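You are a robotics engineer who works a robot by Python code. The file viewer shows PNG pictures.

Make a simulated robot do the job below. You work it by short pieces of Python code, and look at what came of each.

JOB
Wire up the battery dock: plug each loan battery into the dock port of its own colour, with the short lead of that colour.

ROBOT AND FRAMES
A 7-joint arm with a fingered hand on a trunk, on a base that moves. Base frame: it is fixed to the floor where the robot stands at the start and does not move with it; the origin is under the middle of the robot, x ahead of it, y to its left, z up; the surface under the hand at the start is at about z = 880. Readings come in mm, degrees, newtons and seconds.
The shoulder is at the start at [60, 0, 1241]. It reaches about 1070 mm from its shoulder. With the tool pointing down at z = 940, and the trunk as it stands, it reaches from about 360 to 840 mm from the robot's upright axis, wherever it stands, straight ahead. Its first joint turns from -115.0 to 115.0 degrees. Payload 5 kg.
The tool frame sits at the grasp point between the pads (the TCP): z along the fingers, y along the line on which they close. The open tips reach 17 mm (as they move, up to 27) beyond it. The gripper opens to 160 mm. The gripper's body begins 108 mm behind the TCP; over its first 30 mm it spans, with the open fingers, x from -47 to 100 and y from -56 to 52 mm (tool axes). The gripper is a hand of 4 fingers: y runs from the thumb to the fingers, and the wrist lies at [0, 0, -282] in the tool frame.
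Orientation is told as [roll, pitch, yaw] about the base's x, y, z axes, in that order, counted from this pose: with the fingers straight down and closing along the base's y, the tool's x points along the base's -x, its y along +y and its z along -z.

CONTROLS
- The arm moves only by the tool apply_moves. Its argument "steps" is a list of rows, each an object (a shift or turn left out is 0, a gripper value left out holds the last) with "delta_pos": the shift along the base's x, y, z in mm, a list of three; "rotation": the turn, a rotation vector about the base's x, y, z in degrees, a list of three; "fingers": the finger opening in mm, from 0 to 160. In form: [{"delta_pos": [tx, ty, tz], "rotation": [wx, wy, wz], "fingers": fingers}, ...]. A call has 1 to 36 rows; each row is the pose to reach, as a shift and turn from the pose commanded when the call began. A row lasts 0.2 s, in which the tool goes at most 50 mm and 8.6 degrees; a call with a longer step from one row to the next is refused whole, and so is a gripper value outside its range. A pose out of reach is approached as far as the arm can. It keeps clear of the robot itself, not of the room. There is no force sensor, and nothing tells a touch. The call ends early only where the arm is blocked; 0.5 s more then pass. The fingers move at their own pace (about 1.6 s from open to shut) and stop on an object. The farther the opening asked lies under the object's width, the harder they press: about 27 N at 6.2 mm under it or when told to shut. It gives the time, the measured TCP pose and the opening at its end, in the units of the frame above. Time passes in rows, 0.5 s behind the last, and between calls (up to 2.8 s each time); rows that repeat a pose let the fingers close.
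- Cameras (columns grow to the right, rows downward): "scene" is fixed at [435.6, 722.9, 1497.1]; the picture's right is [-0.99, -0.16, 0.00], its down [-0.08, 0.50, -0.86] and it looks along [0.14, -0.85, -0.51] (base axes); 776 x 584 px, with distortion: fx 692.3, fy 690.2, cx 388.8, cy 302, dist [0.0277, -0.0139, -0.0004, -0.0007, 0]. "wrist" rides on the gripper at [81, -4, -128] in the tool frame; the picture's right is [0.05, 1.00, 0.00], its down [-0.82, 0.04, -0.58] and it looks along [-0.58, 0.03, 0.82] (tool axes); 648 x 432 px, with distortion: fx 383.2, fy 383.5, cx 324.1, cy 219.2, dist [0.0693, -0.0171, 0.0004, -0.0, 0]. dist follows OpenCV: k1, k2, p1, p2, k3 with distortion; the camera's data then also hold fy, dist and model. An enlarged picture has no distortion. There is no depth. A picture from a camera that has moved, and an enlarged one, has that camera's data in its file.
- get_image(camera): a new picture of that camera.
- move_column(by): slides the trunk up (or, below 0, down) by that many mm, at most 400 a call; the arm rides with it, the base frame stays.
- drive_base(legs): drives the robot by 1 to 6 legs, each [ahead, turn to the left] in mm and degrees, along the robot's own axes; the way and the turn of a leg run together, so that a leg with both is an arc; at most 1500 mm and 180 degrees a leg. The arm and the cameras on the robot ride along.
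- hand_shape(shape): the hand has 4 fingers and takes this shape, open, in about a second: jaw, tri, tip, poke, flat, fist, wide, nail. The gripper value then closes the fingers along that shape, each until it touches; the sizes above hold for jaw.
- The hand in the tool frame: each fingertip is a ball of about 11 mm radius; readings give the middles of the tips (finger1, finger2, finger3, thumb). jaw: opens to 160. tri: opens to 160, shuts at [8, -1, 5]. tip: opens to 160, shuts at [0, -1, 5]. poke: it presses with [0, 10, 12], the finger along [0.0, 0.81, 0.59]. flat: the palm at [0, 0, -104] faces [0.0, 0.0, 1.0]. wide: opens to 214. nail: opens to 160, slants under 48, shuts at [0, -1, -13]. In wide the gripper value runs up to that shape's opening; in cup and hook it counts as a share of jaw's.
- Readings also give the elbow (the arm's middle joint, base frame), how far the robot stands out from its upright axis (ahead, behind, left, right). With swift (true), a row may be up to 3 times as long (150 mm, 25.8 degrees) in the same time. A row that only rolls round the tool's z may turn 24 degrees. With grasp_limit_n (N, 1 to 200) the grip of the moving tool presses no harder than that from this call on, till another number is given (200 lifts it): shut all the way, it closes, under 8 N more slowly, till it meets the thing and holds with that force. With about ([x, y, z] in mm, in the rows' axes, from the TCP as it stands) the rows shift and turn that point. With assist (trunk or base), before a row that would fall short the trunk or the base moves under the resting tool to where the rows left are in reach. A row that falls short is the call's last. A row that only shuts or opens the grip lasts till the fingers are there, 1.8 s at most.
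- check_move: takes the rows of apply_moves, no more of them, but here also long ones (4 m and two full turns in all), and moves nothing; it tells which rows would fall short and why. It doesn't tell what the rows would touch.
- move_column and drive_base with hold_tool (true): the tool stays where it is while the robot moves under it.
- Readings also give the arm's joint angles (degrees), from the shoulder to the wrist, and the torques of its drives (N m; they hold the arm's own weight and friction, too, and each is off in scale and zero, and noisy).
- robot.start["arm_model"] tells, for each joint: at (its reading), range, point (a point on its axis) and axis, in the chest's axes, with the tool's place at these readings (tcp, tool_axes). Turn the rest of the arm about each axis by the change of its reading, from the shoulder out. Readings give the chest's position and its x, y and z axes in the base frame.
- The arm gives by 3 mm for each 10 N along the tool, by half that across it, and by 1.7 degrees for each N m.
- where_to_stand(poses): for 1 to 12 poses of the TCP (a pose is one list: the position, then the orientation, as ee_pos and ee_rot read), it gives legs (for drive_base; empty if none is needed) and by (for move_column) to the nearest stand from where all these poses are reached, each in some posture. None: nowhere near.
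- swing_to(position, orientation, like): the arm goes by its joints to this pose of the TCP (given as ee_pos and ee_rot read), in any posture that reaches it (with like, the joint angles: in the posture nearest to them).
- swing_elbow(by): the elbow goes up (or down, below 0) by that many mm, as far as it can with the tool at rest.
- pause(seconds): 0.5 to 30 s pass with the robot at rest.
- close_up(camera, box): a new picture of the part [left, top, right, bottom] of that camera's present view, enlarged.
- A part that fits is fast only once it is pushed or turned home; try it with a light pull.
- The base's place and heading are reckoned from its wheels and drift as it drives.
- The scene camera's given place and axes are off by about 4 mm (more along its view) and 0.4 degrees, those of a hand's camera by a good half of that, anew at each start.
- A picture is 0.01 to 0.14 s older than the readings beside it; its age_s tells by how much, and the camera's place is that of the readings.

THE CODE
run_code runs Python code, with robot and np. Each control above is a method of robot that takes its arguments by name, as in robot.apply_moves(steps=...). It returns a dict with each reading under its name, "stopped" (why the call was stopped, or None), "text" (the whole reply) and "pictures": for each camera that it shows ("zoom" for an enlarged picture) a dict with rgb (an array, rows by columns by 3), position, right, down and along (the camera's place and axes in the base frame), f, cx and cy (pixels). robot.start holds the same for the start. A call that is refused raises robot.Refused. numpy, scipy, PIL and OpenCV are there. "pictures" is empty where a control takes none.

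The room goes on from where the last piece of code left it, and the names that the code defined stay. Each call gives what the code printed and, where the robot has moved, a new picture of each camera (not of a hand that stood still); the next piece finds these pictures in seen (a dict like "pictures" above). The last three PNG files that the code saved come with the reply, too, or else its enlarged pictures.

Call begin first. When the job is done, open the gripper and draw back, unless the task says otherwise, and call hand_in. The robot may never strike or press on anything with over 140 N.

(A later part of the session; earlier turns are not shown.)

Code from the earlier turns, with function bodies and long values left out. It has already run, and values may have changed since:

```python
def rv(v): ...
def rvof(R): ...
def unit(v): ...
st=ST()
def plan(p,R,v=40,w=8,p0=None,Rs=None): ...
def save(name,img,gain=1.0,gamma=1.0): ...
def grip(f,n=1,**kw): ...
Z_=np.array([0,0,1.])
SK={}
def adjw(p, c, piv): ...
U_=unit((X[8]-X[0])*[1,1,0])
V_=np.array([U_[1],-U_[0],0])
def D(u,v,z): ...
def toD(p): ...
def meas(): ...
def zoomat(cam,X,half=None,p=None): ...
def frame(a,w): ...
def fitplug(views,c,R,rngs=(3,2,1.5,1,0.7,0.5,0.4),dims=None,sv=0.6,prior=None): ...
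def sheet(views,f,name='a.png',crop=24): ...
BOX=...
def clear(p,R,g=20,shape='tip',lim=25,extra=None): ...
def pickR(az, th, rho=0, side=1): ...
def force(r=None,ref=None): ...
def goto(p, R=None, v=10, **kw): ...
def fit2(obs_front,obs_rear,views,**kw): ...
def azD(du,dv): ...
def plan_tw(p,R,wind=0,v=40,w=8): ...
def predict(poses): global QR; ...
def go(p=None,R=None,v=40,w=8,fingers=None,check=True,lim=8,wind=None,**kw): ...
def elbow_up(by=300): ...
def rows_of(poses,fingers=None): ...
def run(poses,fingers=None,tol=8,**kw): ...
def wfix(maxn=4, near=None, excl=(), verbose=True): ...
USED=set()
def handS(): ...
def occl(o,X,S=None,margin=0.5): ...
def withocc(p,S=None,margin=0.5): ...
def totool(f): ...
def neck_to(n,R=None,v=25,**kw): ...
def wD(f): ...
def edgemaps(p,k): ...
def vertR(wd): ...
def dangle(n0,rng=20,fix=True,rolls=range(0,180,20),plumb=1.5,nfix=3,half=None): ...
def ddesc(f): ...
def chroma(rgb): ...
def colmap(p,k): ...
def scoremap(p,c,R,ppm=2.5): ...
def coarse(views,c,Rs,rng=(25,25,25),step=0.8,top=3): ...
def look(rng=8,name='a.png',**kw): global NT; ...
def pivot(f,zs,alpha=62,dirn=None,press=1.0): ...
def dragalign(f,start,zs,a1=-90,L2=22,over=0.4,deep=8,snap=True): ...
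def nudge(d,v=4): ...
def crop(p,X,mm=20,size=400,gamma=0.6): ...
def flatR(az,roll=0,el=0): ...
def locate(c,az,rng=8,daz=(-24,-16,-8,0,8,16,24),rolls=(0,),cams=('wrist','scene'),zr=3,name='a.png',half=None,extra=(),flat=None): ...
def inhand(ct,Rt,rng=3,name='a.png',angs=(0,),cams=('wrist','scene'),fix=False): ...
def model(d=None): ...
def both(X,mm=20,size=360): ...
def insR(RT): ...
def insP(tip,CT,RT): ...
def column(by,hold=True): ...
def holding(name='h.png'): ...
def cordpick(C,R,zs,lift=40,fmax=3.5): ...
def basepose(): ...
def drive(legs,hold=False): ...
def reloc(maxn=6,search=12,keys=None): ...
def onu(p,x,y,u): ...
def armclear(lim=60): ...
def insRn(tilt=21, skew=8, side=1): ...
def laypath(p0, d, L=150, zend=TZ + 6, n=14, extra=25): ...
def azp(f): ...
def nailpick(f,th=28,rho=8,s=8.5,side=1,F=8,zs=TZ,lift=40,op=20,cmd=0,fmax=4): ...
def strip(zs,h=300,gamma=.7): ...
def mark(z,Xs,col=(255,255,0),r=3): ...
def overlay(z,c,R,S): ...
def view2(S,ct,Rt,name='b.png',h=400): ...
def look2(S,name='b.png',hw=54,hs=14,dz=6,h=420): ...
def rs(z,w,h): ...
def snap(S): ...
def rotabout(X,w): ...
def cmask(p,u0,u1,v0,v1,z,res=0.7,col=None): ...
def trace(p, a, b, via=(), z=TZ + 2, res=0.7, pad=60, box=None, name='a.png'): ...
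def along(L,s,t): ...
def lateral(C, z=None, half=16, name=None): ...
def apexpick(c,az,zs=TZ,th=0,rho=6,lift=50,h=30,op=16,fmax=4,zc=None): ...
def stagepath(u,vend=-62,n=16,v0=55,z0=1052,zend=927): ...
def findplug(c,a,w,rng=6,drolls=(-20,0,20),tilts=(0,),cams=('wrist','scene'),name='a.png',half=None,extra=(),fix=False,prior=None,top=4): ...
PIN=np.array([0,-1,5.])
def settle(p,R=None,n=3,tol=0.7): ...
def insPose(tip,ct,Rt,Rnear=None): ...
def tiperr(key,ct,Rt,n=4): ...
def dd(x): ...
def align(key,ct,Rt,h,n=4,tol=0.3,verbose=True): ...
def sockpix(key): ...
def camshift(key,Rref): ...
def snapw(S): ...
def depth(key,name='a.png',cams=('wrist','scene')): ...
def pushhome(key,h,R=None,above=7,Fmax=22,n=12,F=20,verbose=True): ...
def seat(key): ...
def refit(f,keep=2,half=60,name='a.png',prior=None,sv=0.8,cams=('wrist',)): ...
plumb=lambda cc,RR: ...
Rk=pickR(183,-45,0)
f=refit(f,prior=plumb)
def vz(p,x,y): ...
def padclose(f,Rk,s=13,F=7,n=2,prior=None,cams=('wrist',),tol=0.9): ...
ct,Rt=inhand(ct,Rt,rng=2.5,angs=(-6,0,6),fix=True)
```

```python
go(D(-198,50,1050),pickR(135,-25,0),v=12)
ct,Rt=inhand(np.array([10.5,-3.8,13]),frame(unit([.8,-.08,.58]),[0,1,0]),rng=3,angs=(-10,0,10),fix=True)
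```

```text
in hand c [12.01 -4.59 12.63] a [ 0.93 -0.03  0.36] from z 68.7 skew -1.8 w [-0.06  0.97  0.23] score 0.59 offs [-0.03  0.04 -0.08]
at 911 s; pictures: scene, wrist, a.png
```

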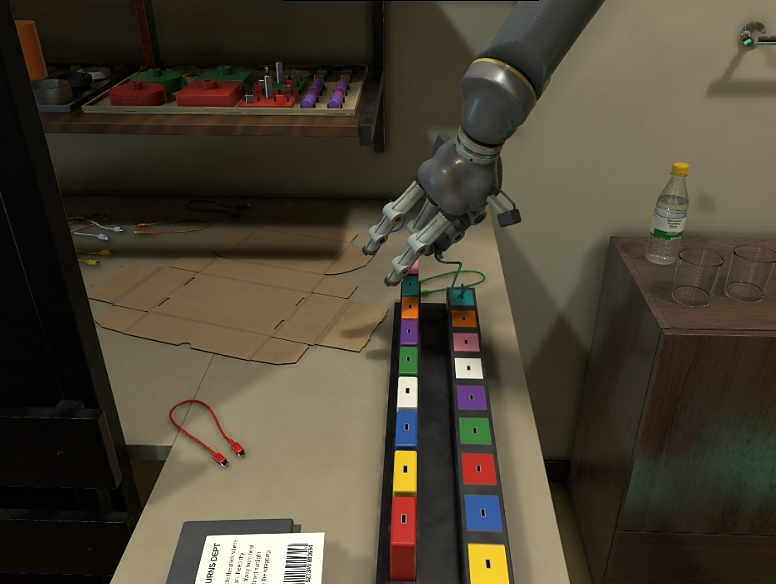

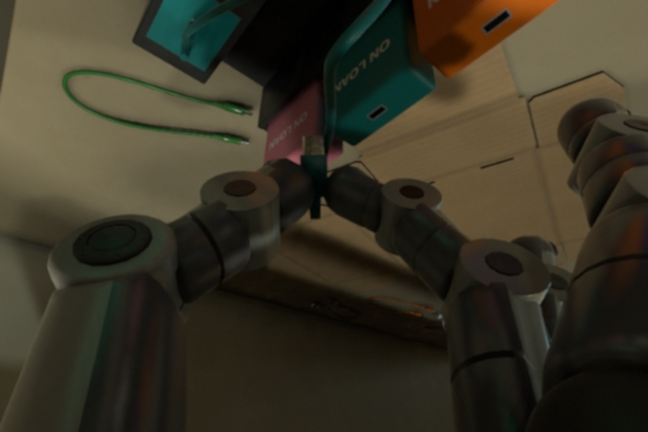

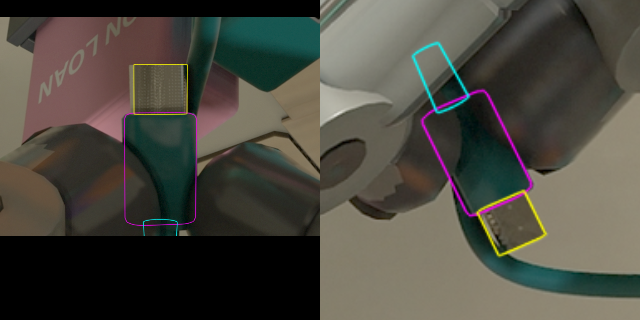

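```python
def atpin(G,R): return G-R@PIN
Rk=pickR(97,-45,0); zc=981.2+14.5
go(atpin(D(-322,84,1040),Rk),Rk,v=15); go(atpin(D(-322,84,zc+3),Rk),Rk,v=10,check=False); print(settle(atpin(D(-320,84,zc),Rk)))
print([clear(atpin(D(-295,84,zc),pickR(97,-t,0)),pickR(97,-t,0),8,'tip',10) for t in (45,20,0)])
save('a.png',strip([zoomat('wrist',D(-305,84,985),90),zoomat('scene',D(-305,84,985),40)],400),gamma=.55)
```

```text
[ 1.74 -0.1   0.34]
[[(3.3, 'thumb', 'bats'), (3.7, 'finger', 'bats')], [(3.4, 'finger', 'bats'), (3.5, 'thumb', 'bats')], [(3.3, 'finger', 'bats'), (3.6, 'thumb', 'bats')]]
at 925 s; pictures: scene, wrist, a.png
```

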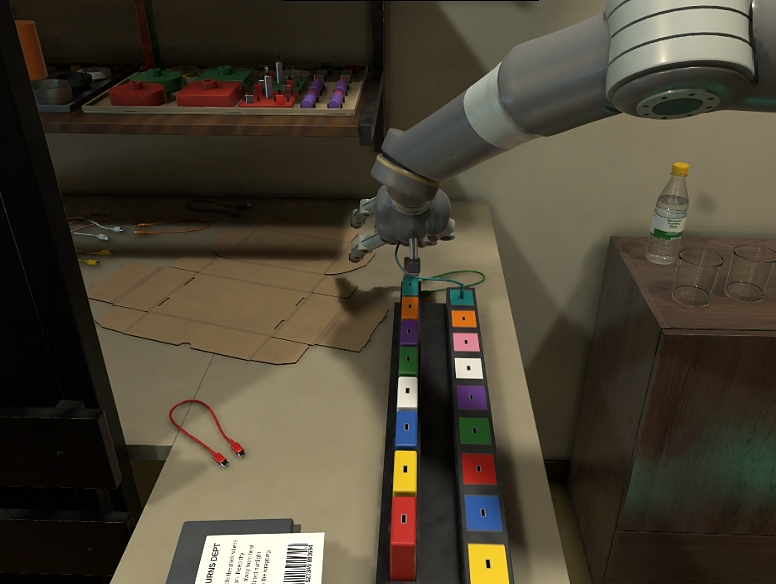

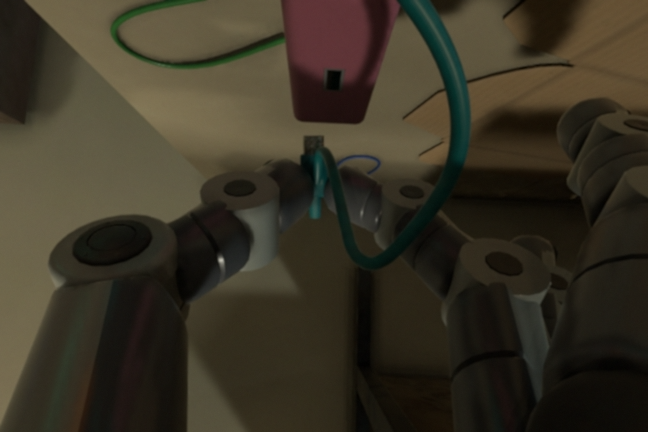

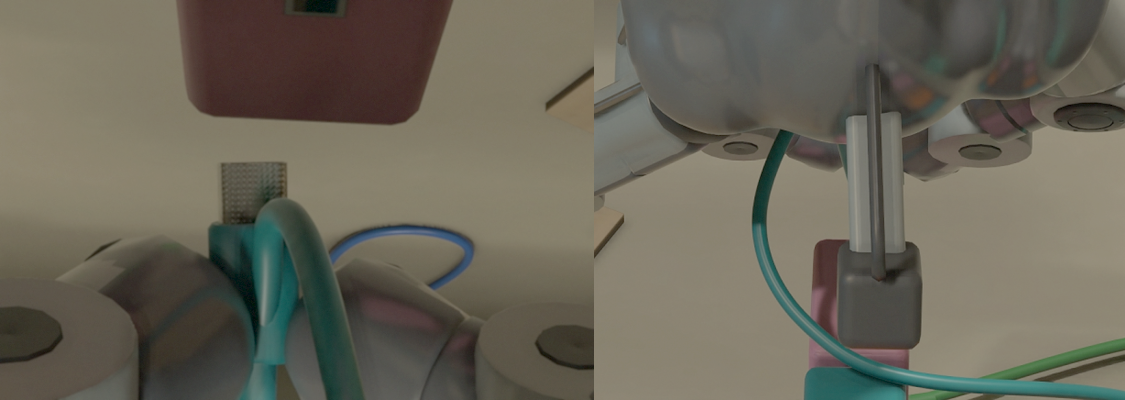

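```python
off=st.p-meas()[0]
P=[(atpin(D(u,84,zc),Rk)+off,Rk) for u in np.linspace(-318,-296,8)]
run(P); z1=zoomat('wrist',D(-296,84,985),70)
P=[(atpin(D(-295.5,84,zc+0.5),pickR(97,-t,0))+off,pickR(97,-t,0)) for t in np.linspace(42,2,14)]
run(P); z2=zoomat('wrist',D(-296,84,985),70); print(st.last['finger_gap'])
go(st.p+Z_*35-U_*4,v=8,check=False)
save('b.png',strip([z1,z2],300),gamma=.55)
ct,Rt=inhand(np.array([1.,-2.5,18.5]),frame(unit([.05,-.06,1]),[0,1,0]),rng=3,angs=(-12,0,12),fix=True)
```

```text
1.4
in hand c [ 1.19 -1.19 20.68] a [-0.23 -0.03  0.97] from z -13.5 skew -1.9 w [-0.09  1.    0.01] score 0.27 offs [ 0.02  0.01 -0.  ]
at 936 s; pictures: scene, wrist, b.png, a.png
```

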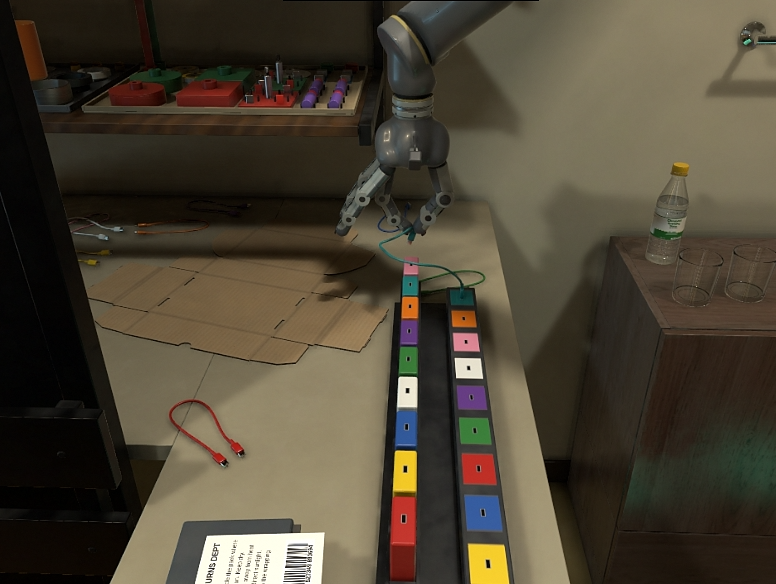

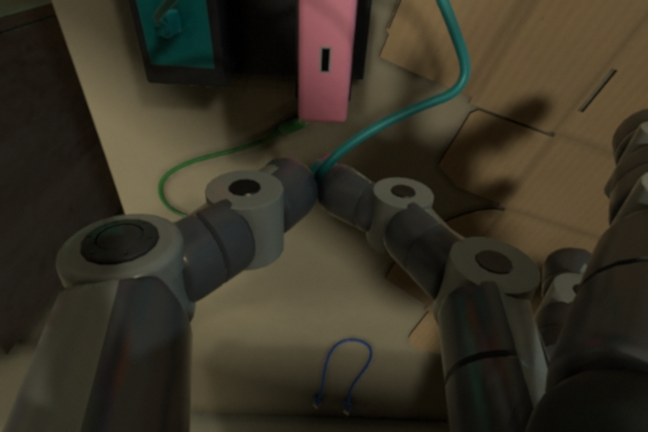

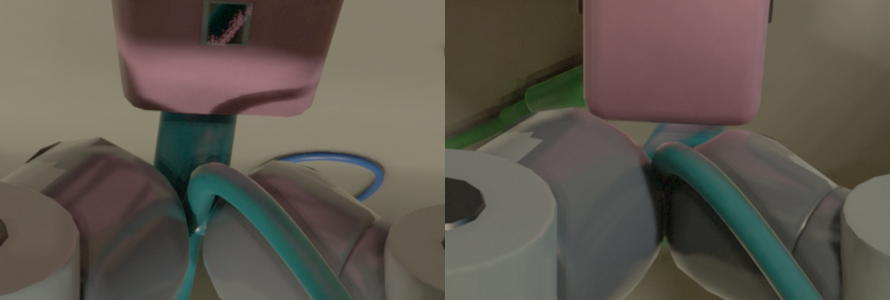

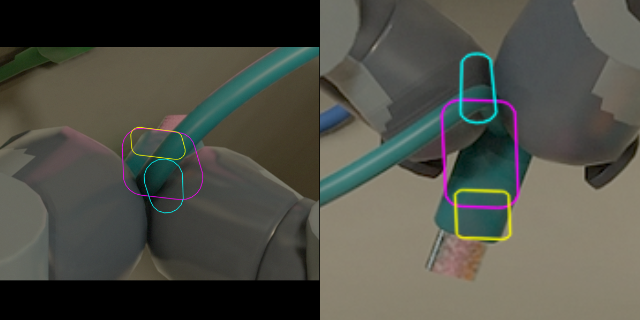

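```python
pm,Rm=meas()
f=findplug(pm+Rm@np.array([-1,3,25.]),-Z_+0.27*V_,V_+0.27*Z_,rng=5,drolls=(-30,0,30),tilts=(-12,0,12),fix=True,name='a.png')
def totool(f):
    pm,Rm=meas(); ct=Rm.T@(f['c']+f['offs'][0]-st.fix-pm); Rt=Rm.T@f['R']; print('tool: c',ct,'a',Rt[:,2],'w',Rt[:,0]); return ct,Rt
ct,Rt=totool(f)
go(D(-250,70,1040),pickR(60,-15,0),v=10,w=5)
pm,Rm=meas(); f=findplug(pm+Rm@ct,Rm@Rt[:,2],Rm@Rt[:,0],rng=4,drolls=(-30,0,30),tilts=(-10,0,10),fix=True,name='b.png'); ct,Rt=totool(f); print(st.last['finger_gap'])
```

```text
plug c [-300.91   86.24 1006.91] a [ 0.11  0.33 -0.94] w [0.49 0.8  0.34] score 0.59 offs [-0.06  0.01 -0.02]
tool: c [-1.05  0.87 27.7 ] a [0.14 0.34 0.93] w [ 0.48  0.8  -0.36]
plug c [-257.15   64.09 1011.77] a [-0.27  0.22 -0.94] w [-0.25  0.92  0.29] score 0.58 offs [-0.04  0.03 -0.02]
tool: c [-1.66  0.48 27.37] a [0.16 0.35 0.92] w [ 0.27  0.88 -0.38]
1.6
at 938 s; pictures: scene, wrist, a.png, b.png
```

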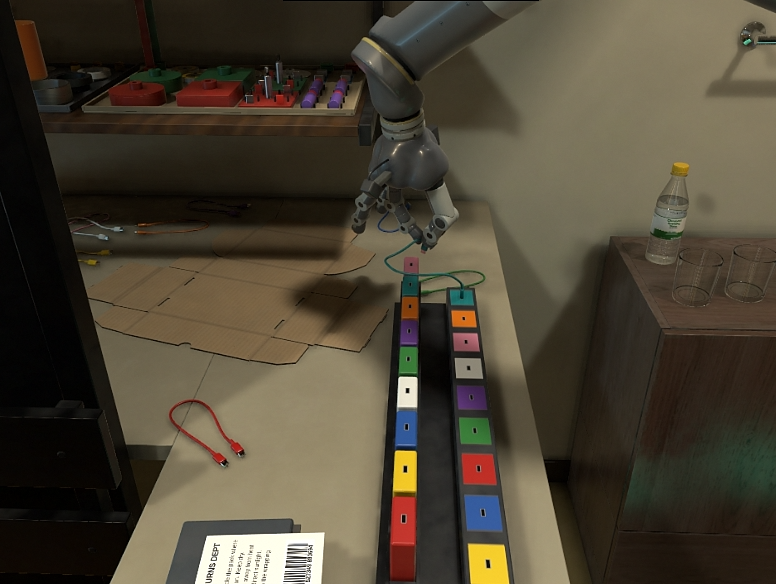

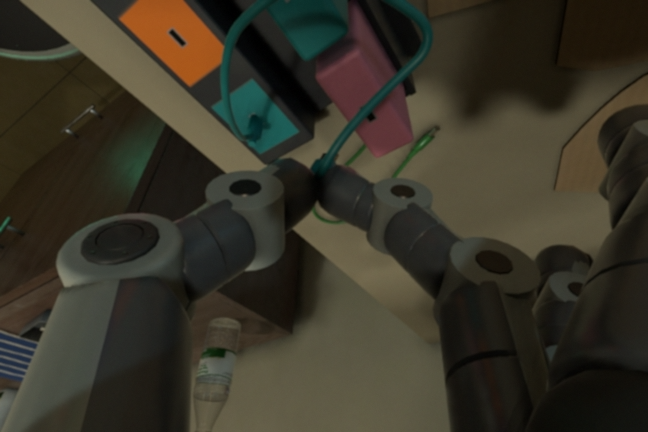

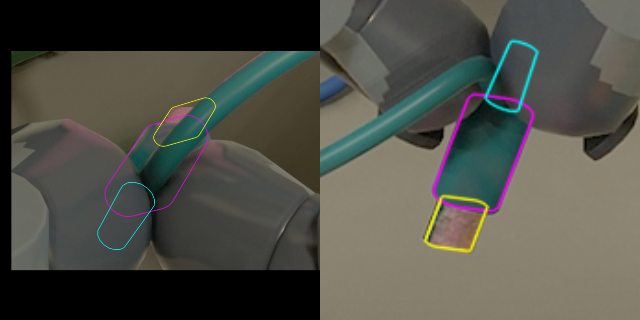

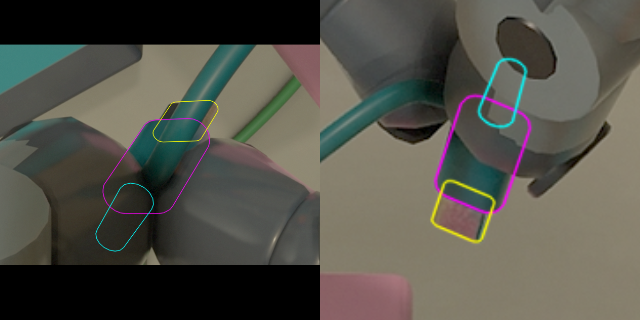

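```python
Rt=frame(unit([.15,.345,.925]),unit([.37,.84,-.37])); ct=np.array([-1.3,.7,27.5])
p,R=insPose(SK['Bteal']+Z_*12,ct,Rt,pickR(7,0,0)); print(dd(R[:,0]),dd(R[:,2]),clear(p-Z_*17,R,2,'tip',12))
go(p+Z_*15,R,v=10,w=5,lim=4); goto(p,R,v=6,check=False)
pm,Rm=meas(); f=findplug(pm+Rm@ct,Rm@Rt[:,2],Rm@Rt[:,0],rng=3,drolls=(-15,0,15),tilts=(0,),fix=True,name='a.png'); ct_,Rt_=totool(f)
look2(SK['Bteal'],dz=12)
```

```text
[-0.37  0.92 -0.15] [ 0.38  0.   -0.93] [(5.3, 'outer', 'bats'), (8.1, 'finger', 'bats')]
plug c [-197.48   82.97  999.37] a [ 0.08 -0.02 -1.  ] w [-0.99 -0.15 -0.07] score 0.66 offs [ 0.03  0.03 -0.02]
tool: c [-0.51  2.17 29.25] a [0.1  0.3  0.95] w [ 0.25  0.92 -0.31]
at 943 s; pictures: scene, wrist, a.png, b.png
```

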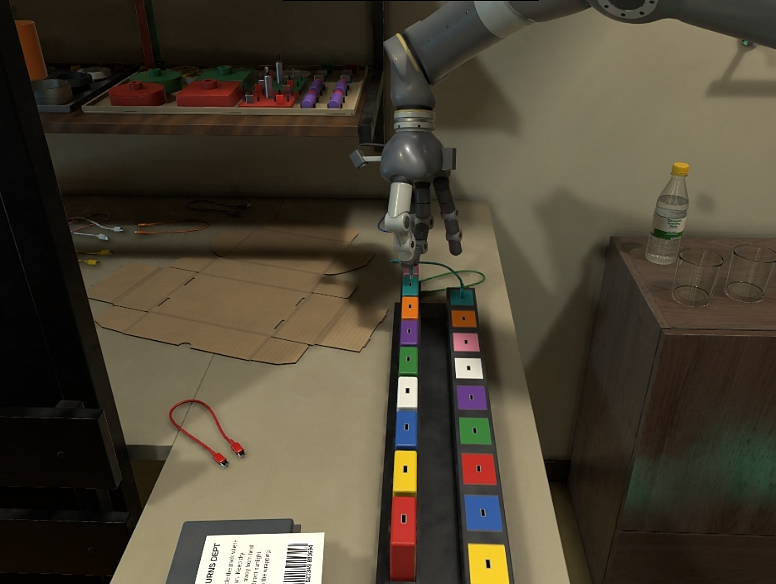

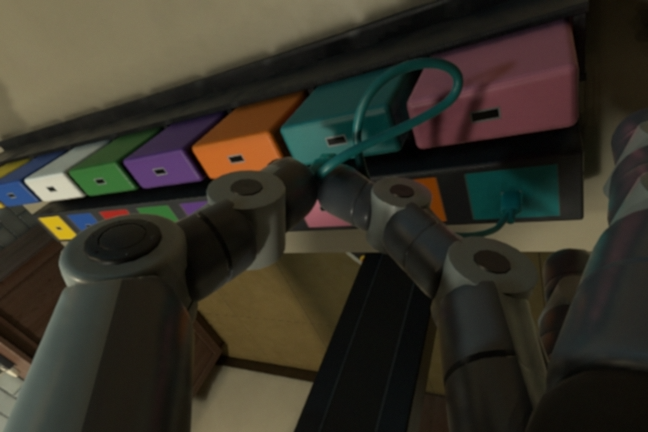

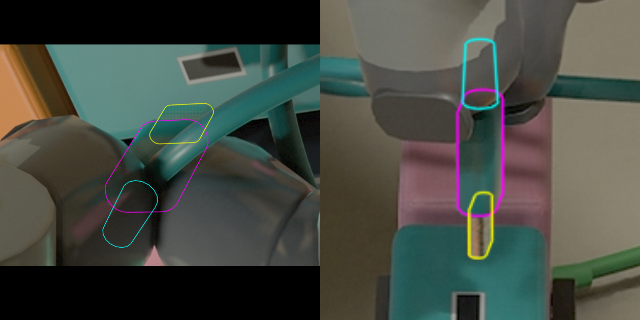

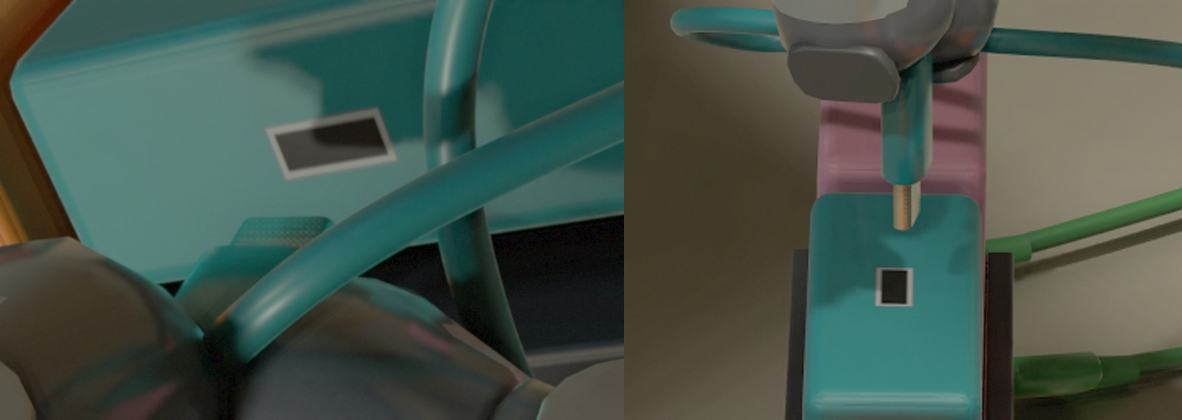

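```python
def track(ct,Rt,cams=('wrist','scene'),name=None,wide=False,nfix=4,half=60,hold=None):
    # plug pose now (true frame) from a start guess in the hand
    pm,Rm=meas(); x,n=wfix(nfix,verbose=False); st.fix=x[:3]; st.nfix=n
    c=pm+x[:3]+Rm@ct; R=Rm@Rt
    V=[zoomat(cam,c-3*R[:,2],half if cam=='wrist' else None) for cam in cams]
    V[0]=adjw(V[0],x,pm); V[0]['sv']=0.15 if n>2 else 0.35 if n>1 else 0.6
    S=handS(); V=[withocc(p,S,margin=0) for p in V]
    if wide: s,c,R=coarse(V,c,[R],(2.5,)*3,step=0.5,top=1)[0]
    c0,Rq=c.copy(),R.copy()
    pr=lambda cc,RR: np.r_[(cc-c0)/(hold or 1.5)*2,rvof(RR@Rq.T)/(hold or 1.5)]
    f=fitplug(V,c,R,rngs=(1.2,.8,.5,.4),prior=pr); st.f=f; st.V=V
    f['tip']=f['c']+7.2*f['R'][:,2]
    if name: sheet(V,f,name)
    return f,Rm.T@(f['c']+f['offs'][0]-x[:3]-pm),Rm.T@f['R']
def oerr(f):
    R=f['R']; Rs=[frame([0,0,-1.],s*U_) for s in (1,-1)]; return min([rvof(Q@R.T) for Q in Rs],key=np.linalg.norm)
def aim(key,ct,Rt,h=4,n=4,cams=('wrist','scene'),tol=0.5,rot=True,hold=None):
    for i in range(n+1):
        f,ct,Rt=track(ct,Rt,cams,wide=(i==0),hold=hold); e=f['tip']-SK[key]-Z_*h; w=oerr(f)
        print('  aim',dd(e).round(2),'rot',dd(w).round(1),'score %.2f'%f['score'],st.nfix)
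        if (np.linalg.norm(e[:2])<tol and abs(e[2])<1.5 and np.linalg.norm(w)<3.5) or i==n: break
        Q=rv(w*0.8) if rot and np.linalg.norm(w)>2.5 else np.eye(3)
        tipc=st.p+st.R@(ct+7.2*Rt[:,2]); pn=tipc-e+Q@(st.p-tipc)
        run(plan(pn,Q@st.R,v=5,w=3),tol=12)
    return ct,Rt,e
def land(key,ct,Rt,e,cams=('wrist','scene'),Fc=3.0,n=8,hold=None):
    ref=st.ref=st.last
    for i in range(n):
        lat=np.r_[e[:2],0]; lat*=min(1,1.0/max(np.linalg.norm(lat),1e-6))*0.7
        run([(st.p-1.3*Z_-lat,st.R)],tol=12); F=force(ref=ref); f,ct,Rt=track(ct,Rt,cams,hold=hold); e=f['tip']-SK[key]
        print('  land',dd(e).round(2),'rot',dd(oerr(f)).round(1),'F',dd(F).round(1),'score %.2f'%f['score'])
        if F[2]>Fc and e[2]<1.2: break
    return ct,Rt,e
ct,Rt=ct_,Rt_
ct,Rt,e=aim('Bteal',ct,Rt); ct,Rt,e=land('Bteal',ct,Rt,e)
look2(SK['Bteal'],dz=5,hw=40,hs=11)
```

```text
aim [ 1.08 -1.13  6.97] rot [-1.3 -4.   8.2] score 0.65 4
  aim [-0.19  0.26  0.23] rot [-1.6 -3.4  0.8] score 0.52 4
  aim [-0.1  -0.68 -0.53] rot [-0.3 -1.4  0.3] score 0.55 4
  aim [-0.14  0.51  0.58] rot [-0.9 -1.4  0.8] score 0.54 4
  aim [ 0.48  0.59 -0.03] rot [-0.6 -1.3  0.8] score 0.58 4
  land [ 0.69 -0.24  2.64] rot [-0.7 -0.6  0.2] F [ 0.9 -0.8  1. ] score 0.56
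  land [-0.48  0.93  0.87] rot [-0.  -0.2 -0.5] F [ 0.7 -1.   0.7] score 0.53
  land [ 0.66  2.43 -1.34] rot [ 3.9  2.  -3.1] F [0.1 0.  0.4] score 0.33
  land [ 0.19  0.15 -1.39] rot [ 8.2 -0.3 -0.8] F [-0.1 -0.1  1.1] score 0.44
  land [-0.62  0.62 -0.43] rot [7.5 0.4 1.9] F [-0.   0.6  2.1] score 0.48
  land [-0.1   0.14 -1.05] rot [8.5 0.6 2.1] F [1.2 0.1 4.2] score 0.49
at 950 s; pictures: scene, wrist, b.png
```

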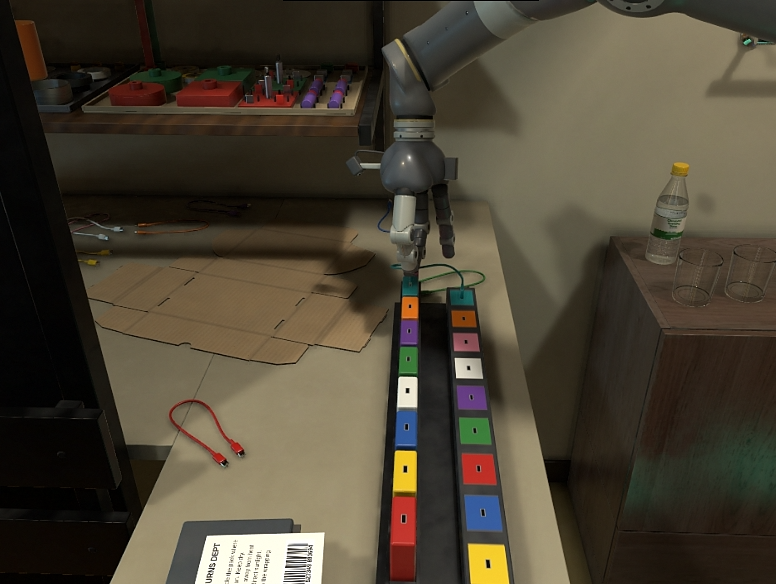

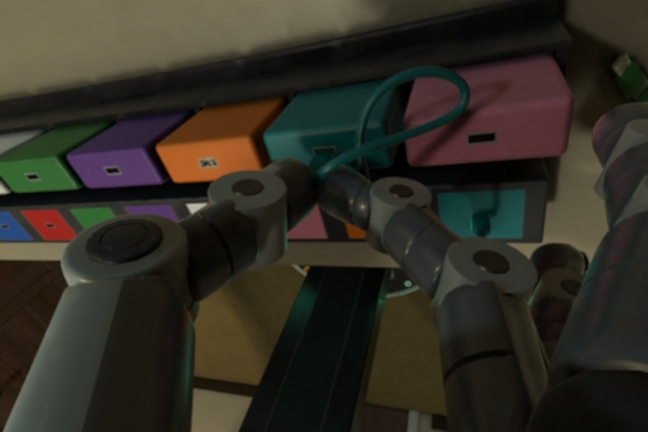

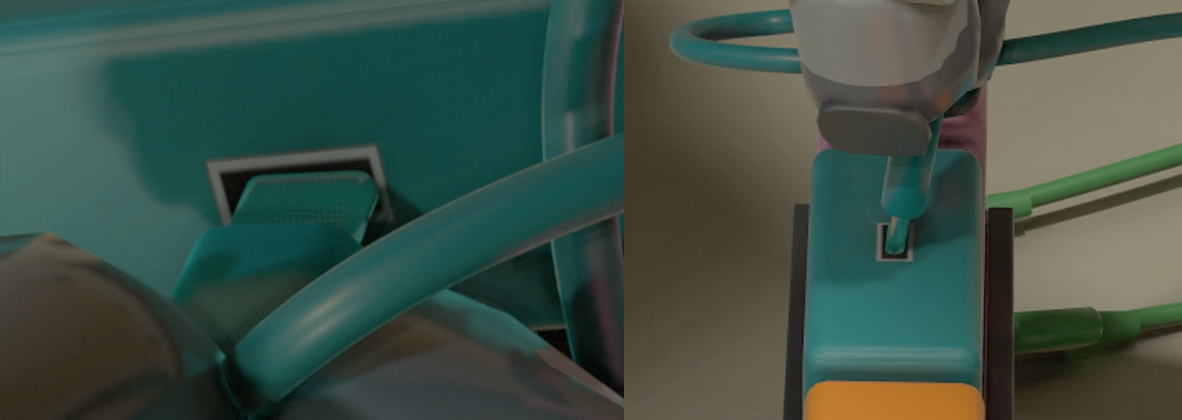

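```python
def press(key,ct,Rt,cams=('wrist','scene'),n=8,Fmax=16,goal=3.0,lever=24,hold=2.5):
    f,ct,Rt=track(ct,Rt,cams,hold=hold)
    for i in range(n):
        a=f['R'][:,2]; lat=np.r_[a[:2],0]*lever; m=np.linalg.norm(lat); lat*=min(1,2.5/max(m,1e-6))*0.8
        run([(st.p+lat-Z_*(1.5 if m<2.2 else 0.3),st.R)],tol=14); F=force(ref=st.ref); f,ct,Rt=track(ct,Rt,cams,hold=hold); e=f['tip']-SK[key]
        print('  press',dd(e).round(2),'a',dd(f['R'][:,2])[:2].round(2),'F',dd(F).round(1),'score %.2f'%f['score'],st.last['finger_gap'])
        if e[2]<-goal or F[2]>Fmax or np.linalg.norm(e[:2])>2.5: break
    return ct,Rt,e
grip(0,1,grasp_limit_n=15)
ct,Rt,e=press('Bteal',ct,Rt)
look2(SK['Bteal'],dz=5,hw=40,hs=11)
```

```text
press [ 1.49  4.38 -1.19] a [0.04 0.12] F [ 1.6 -0.7  4.8] score 0.24 0.0
at 951 s; pictures: scene, wrist, b.png
```

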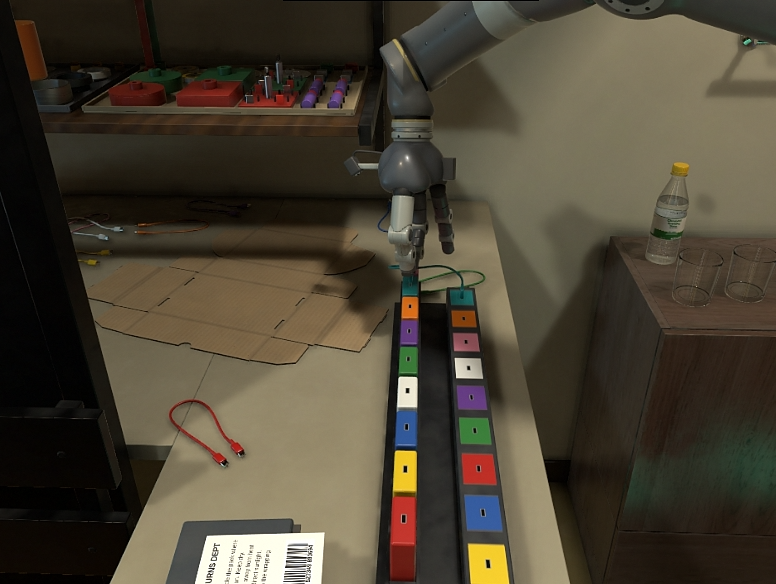

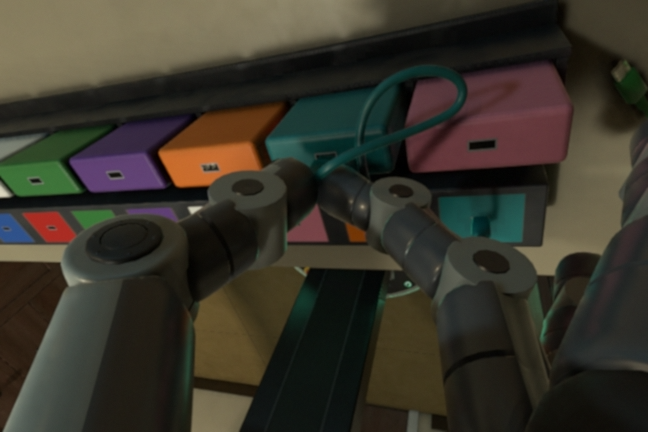

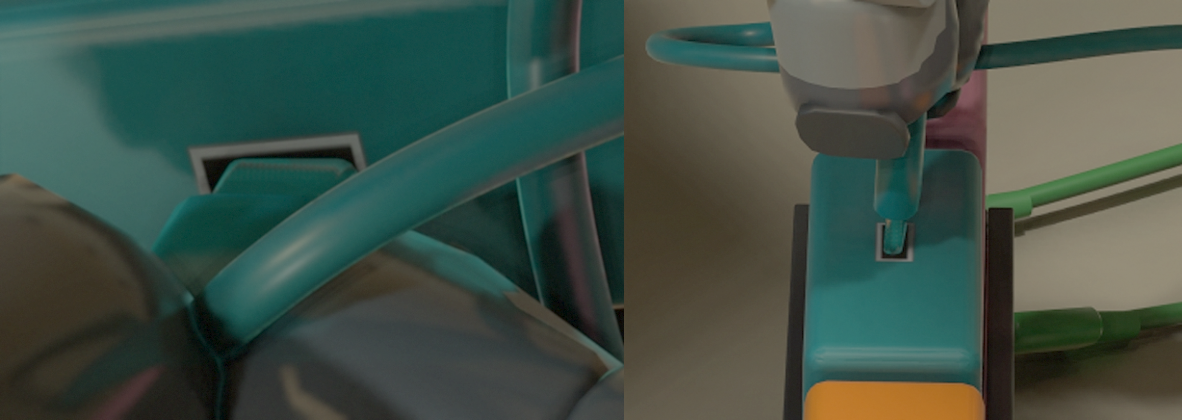

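```python
def track2(key,rear_t,dep,cams=('wrist','scene'),name=None):
    # tip held in the socket's mouth; rear_t: the body's rear in the tool frame
    pm,Rm=meas(); x,n=wfix(3,verbose=False); S=SK[key]; rear=pm+x[:3]+Rm@rear_t
    V=[zoomat(cam,S+Z_*8,60 if cam=='wrist' else None) for cam in cams]; V[0]=adjw(V[0],x,pm); V[0]['sv']=0.3
    H=handS(); V=[withocc(p,H,margin=0) for p in V]; best=None
    pr=lambda cc,RR: np.r_[(cc+7.2*RR[:,2]-S)[:2]/0.15,(cc-16.5*RR[:,2]-rear)[:2]/0.5,np.degrees(RR[:,0]@V_)/1.5]
    for dz in (0,1.5,3):
        tip=S-Z_*(dep+dz); a=unit(tip-rear); f=fitplug(V,tip-7.2*a,frame(a,U_),rngs=(1.2,.8,.5,.4),prior=pr)
        if best is None or f['score']>best['score']: best=f
    f=best; f['tip']=f['c']+7.2*f['R'][:,2]
    if name: sheet(V,f,name)
    return f,Rm.T@(f['c']-16.5*f['R'][:,2]-x[:3]-pm),S[2]-f['tip'][2]
def press(key,rear_t,dep=0.7,cams=('wrist','scene'),n=8,Fmax=17,goal=2.6):
    f,rear_t,dep=track2(key,rear_t,dep,cams)
    for i in range(n):
        a=f['R'][:,2]; lat=np.r_[a[:2],0]*24; m=np.linalg.norm(lat); lat*=min(1,2.5/max(m,1e-6))*0.6
        run([(st.p+lat-Z_*(1.5 if m<2.2 else 0.3),st.R)],tol=14); F=force(ref=st.ref); f,rear_t,dep=track2(key,rear_t,dep,cams)
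        print('  press depth %.1f'%dep,'a',dd(f['R'][:,2])[:2].round(2),'F',dd(F).round(1),'score %.2f'%f['score'],st.last['finger_gap'])
        if (dep>goal and f['score']>0.3) or F[2]>Fmax: break
    return rear_t,dep
rear_t,dep=press('Bteal',ct-16.5*Rt[:,2])
look2(SK['Bteal'],dz=5,hw=40,hs=11)
```

```text
press depth 1.4 a [0.01 0.01] F [ 1.9 -0.8  6.1] score 0.51 0.0
  press depth 1.0 a [-0.05  0.06] F [ 1.9 -0.3  7.5] score 0.52 0.0
  press depth 1.2 a [-0.13 -0.02] F [ 3.4 -0.5  9.7] score 0.46 0.0
  press depth 1.0 a [-0.1  -0.05] F [3.3 0.5 9.3] score 0.46 0.0
  press depth 2.3 a [ 0.06 -0.06] F [ 4.3  0.3 11.4] score 0.48 0.0
  press depth 2.3 a [-0.06 -0.05] F [ 4.7  0.6 12.5] score 0.44 0.0
  press depth 2.4 a [-0.06 -0.04] F [ 5.   1.8 13.7] score 0.38 0.0
  press depth 2.2 a [-0.09 -0.04] F [ 7.8  1.4 16.5] score 0.38 0.0
at 956 s; pictures: scene, wrist, b.png
```

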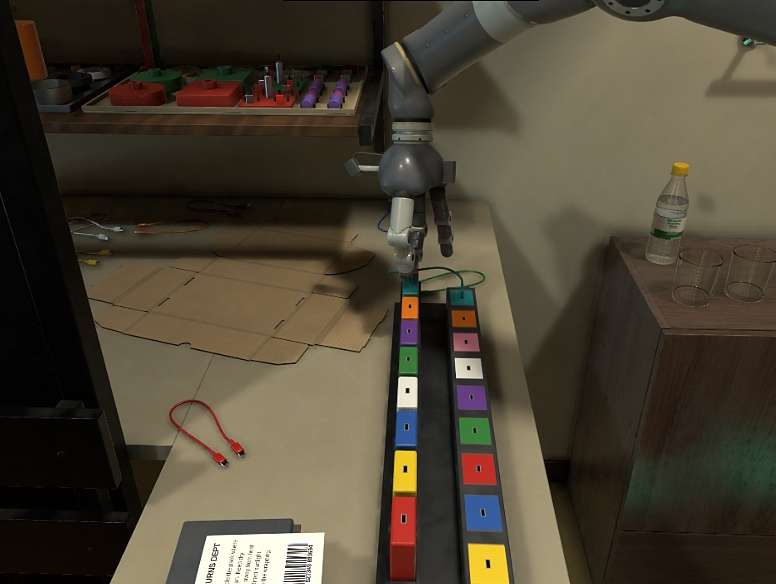

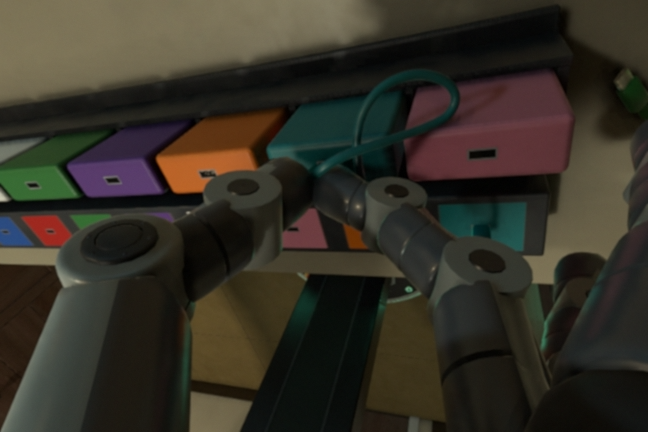

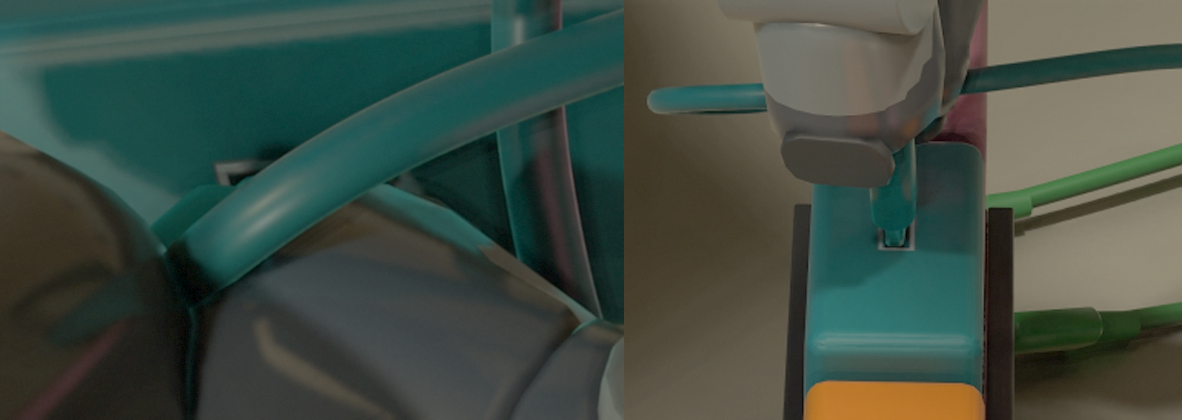

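```python
for d in (2.5*U_+0.8*V_,2.5*U_+0.5*V_):
    run([(st.p+d,st.R)],tol=14); print(dd(force(ref=st.ref)),toD(meas()[0]))
for i in range(2):
    run([(st.p-1.5*Z_,st.R)],tol=14); print(dd(force(ref=st.ref)),toD(meas()[0]))
look2(SK['Bteal'],dz=5,hw=40,hs=11)
```

```text
[ 5.67  2.57 14.2 ] [-203.56   87.1  1010.2 ]
[ 3.93  1.52 13.3 ] [-201.9    88.32 1010.  ]
[ 5.65  1.36 17.45] [-201.35   87.17 1009.1 ]
[ 5.85  0.33 18.84] [-201.3    87.58 1008.7 ]
at 958 s; pictures: scene, wrist, b.png
```

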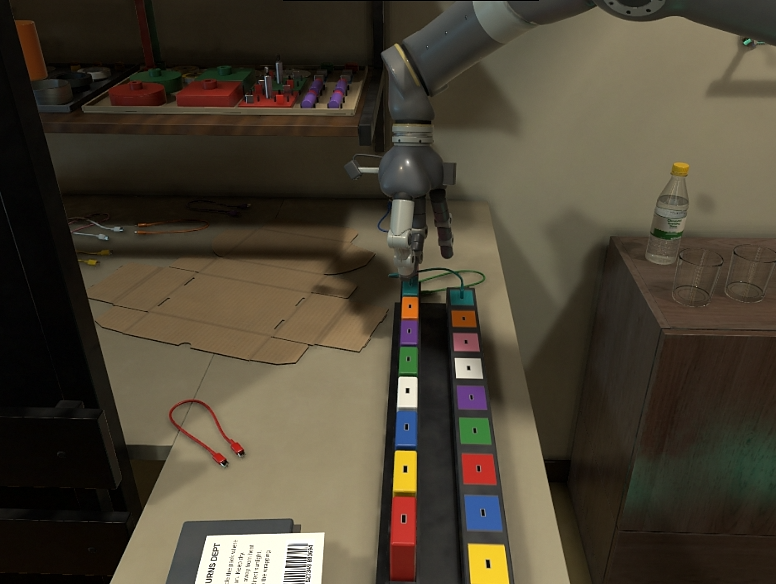

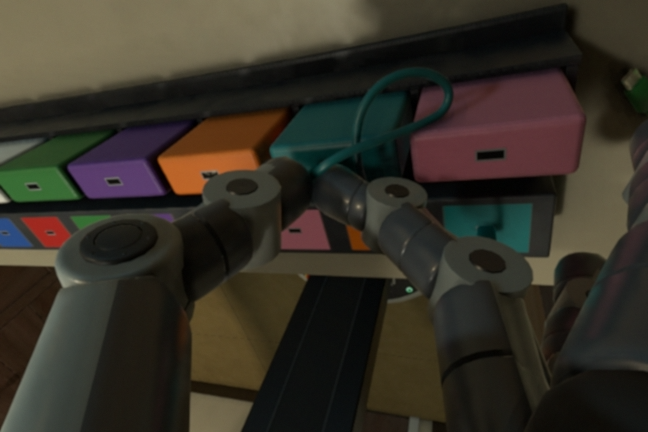

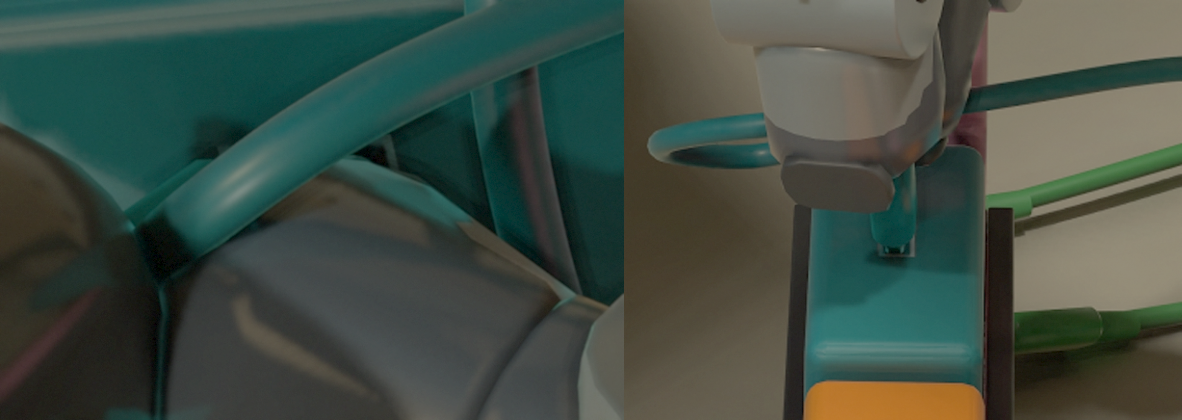

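```python
def letgo(op=18,up=45,keep=1.5):
    e=meas()[0]-st.p-getattr(st,'off',np.zeros(3)); run([(st.p+e-Z_*keep,st.R)],tol=20); grip(op,2); run(plan(st.p+Z_*up,st.R,v=12),tol=20)
letgo()
go(D(-198,84,1050),pickR(7,0,0),v=12)
USED.add('Bteal') if isinstance(USED,set) else USED.append('Bteal')
h=depth('Bteal')
```

```text
plug c [-197.74   84.03  983.37] a [-0.01 -0.03 -1.  ] w [ 1.    0.08 -0.01] score 0.35 offs [-0.16  0.12  0.05]
Bteal shell showing 2.2
at 962 s; pictures: scene, wrist, a.png
```

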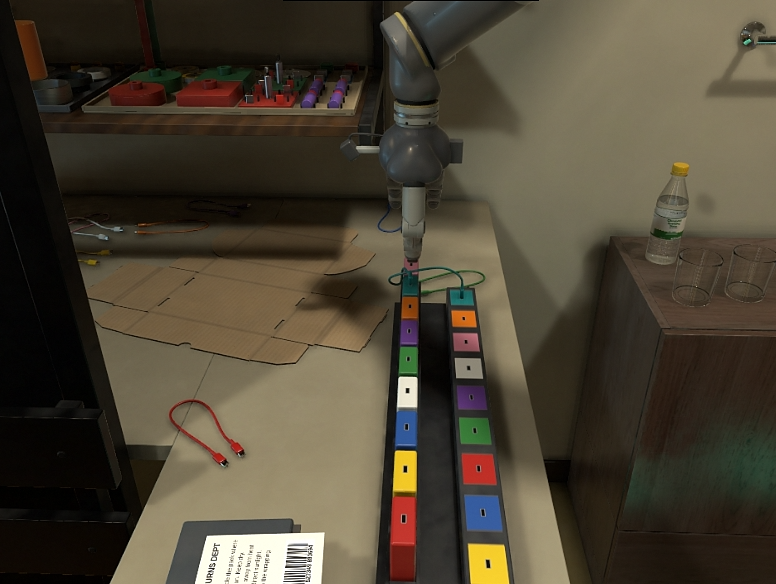

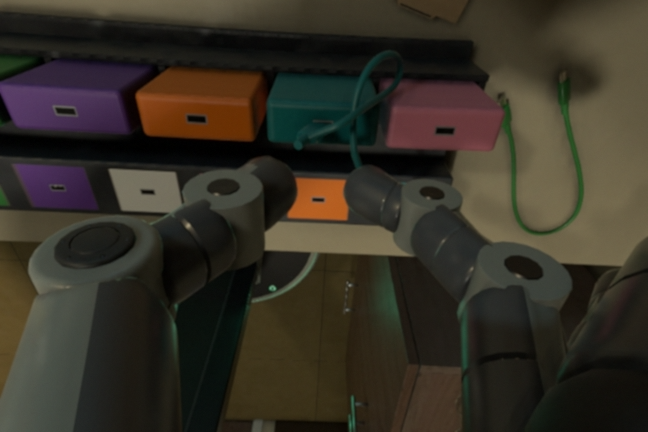

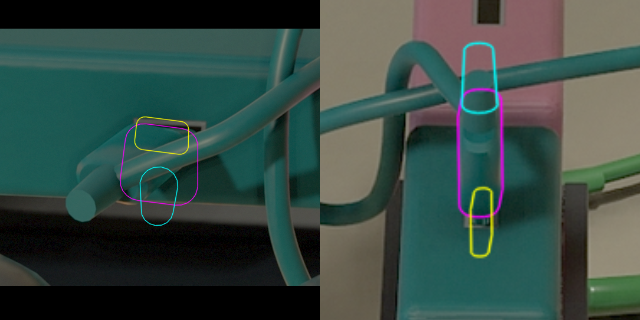

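```python
S=SK['Bteal']; a0=unit(-Z_-0.55*U_)
f=findplug(S-a0*5+U_*0.5,a0,np.cross(V_,a0),rng=3.5,drolls=(0,),tilts=(-8,0,8),fix=True)
look2(S,dz=8,hw=45,hs=12)
```

```text
plug c [-197.23   84.31  985.12] a [-0.37 -0.04 -0.93] w [ 0.93  0.03 -0.37] score 0.53 offs [ 0.13  0.03 -0.04]
at 962 s; pictures: a.png, b.png
```

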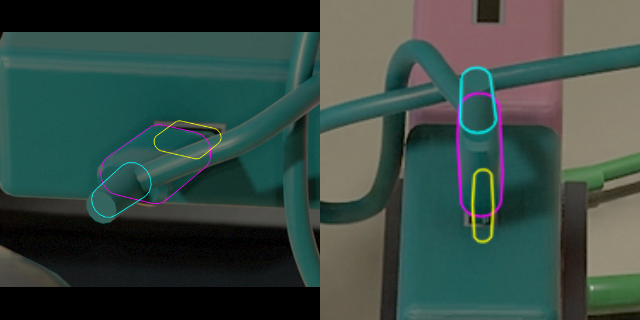

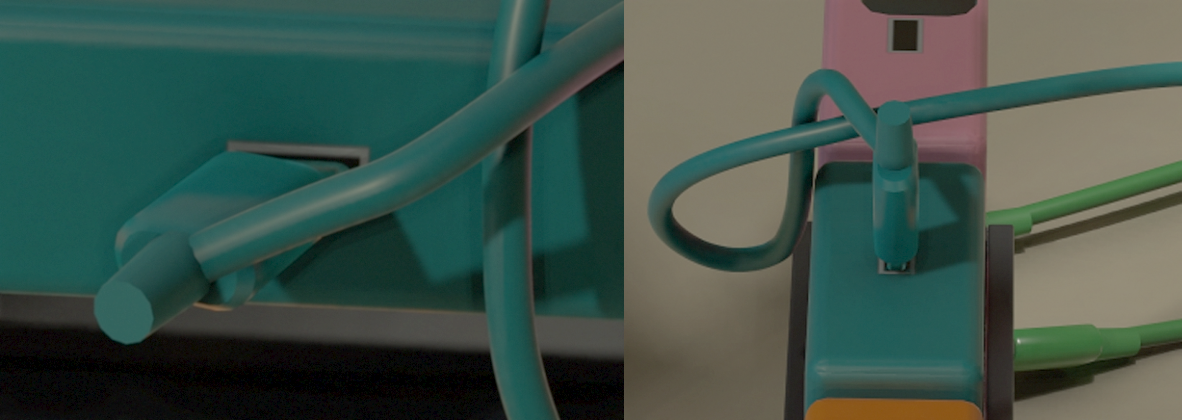

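```python
def truego(p,R,n=2,v=8):
    # put the TCP at true place p, using the sockets as reference
    for i in range(n+1):
        x,k=wfix(3,verbose=False); e=p-(meas()[0]+x[:3])
        if i and np.linalg.norm(e)<1.0 or i==n: break
        run(plan(st.p+e,R,v=v),tol=12)
    return e
Rk=pickR(97,0,0); G=f['c']-12.5*f['R'][:,2]
go(D(-195,84,1050),Rk,v=15); go(atpin(G,Rk)+Z_*22,Rk,v=10,check=False); print(truego(atpin(G,Rk),Rk))
r=grip(0,2,grasp_limit_n=12); print(r['finger_gap']); ref=st.last
ims=[snap(S)]
for i in range(3): run([(st.p-1.9*U_,st.R)],tol=14); print(dd(force(ref=ref)),toD(meas()[0]))
ims.append(snap(S))
for i in range(5):
    run([(st.p-1.5*Z_,st.R)],tol=14); F=force(ref=ref); print(dd(F),toD(meas()[0]))
    if F[2]>14: break
ims.append(snap(S)); save('b.png',np.hstack(ims),gamma=.6)
```

```text
[-0.45 -2.05  0.1 ]
0.8
[ 2.18 -0.79  2.1 ] [-192.1   85.7 1001.1]
[ 2.73 -0.5   2.57] [-196.03   86.52 1001.5 ]
[ 4.53 -1.45  4.82] [-195.03   86.55 1000.9 ]
[ 5.13 -0.99  8.07] [-195.09   86.24 1000.6 ]
[ 3.89 -0.44  8.32] [-194.49   87.12 1001.  ]
[ 4.9  -0.29 10.73] [-194.46   86.82 1000.7 ]
[ 4.   -0.26 11.03] [-193.72   86.61 1000.1 ]
[ 4.96 -0.16 13.16] [-194.52   87.32  999.2 ]
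at 974 s; pictures: scene, wrist, b.png
```

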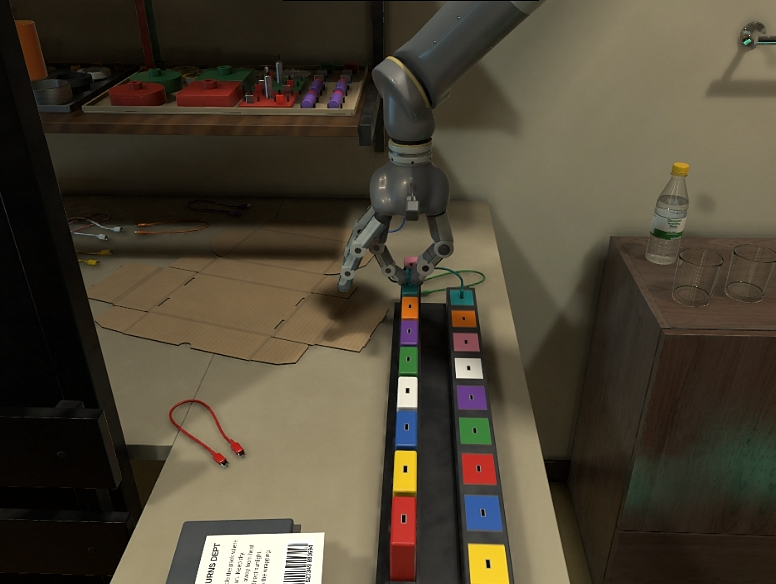

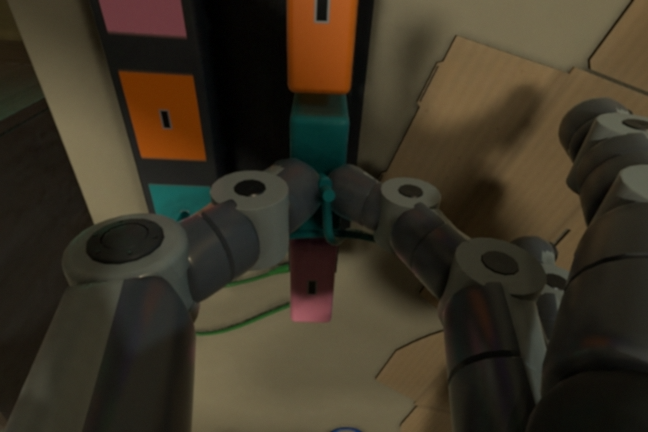

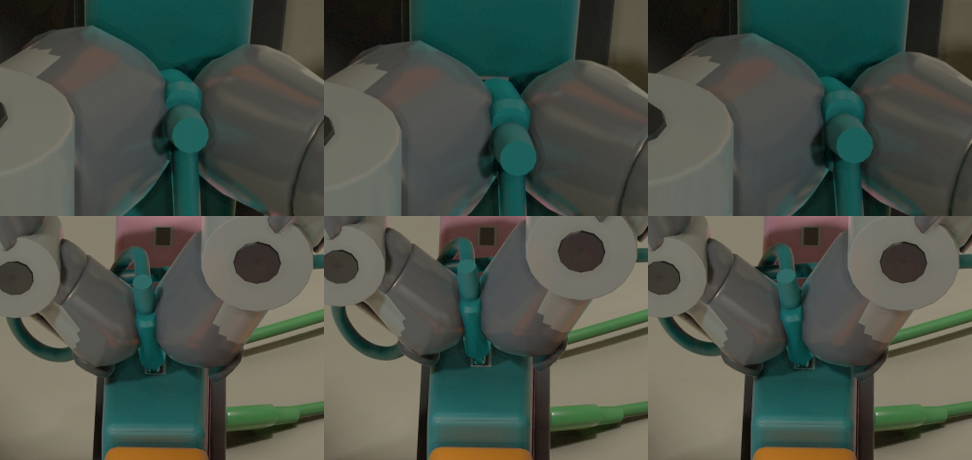

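```python
run([(st.p+Z_*8-1.5*V_,st.R)],tol=14); print(dd(force(ref=ref)),toD(meas()[0]))
ims=[snap(S)]
for i in range(2): run([(st.p-1.8*U_,st.R)],tol=14); print(dd(force(ref=ref)),toD(meas()[0])); ims.append(snap(S))
save('b.png',np.hstack(ims),gamma=.6)
```

```text
[4.15 0.25 4.7 ] [-195.9    86.24 1001.1 ]
[4.43 0.5  4.06] [-195.92   85.63 1001.5 ]
[4.99 0.66 5.47] [-198.78   86.79 1002.5 ]
at 975 s; pictures: scene, wrist, b.png
```

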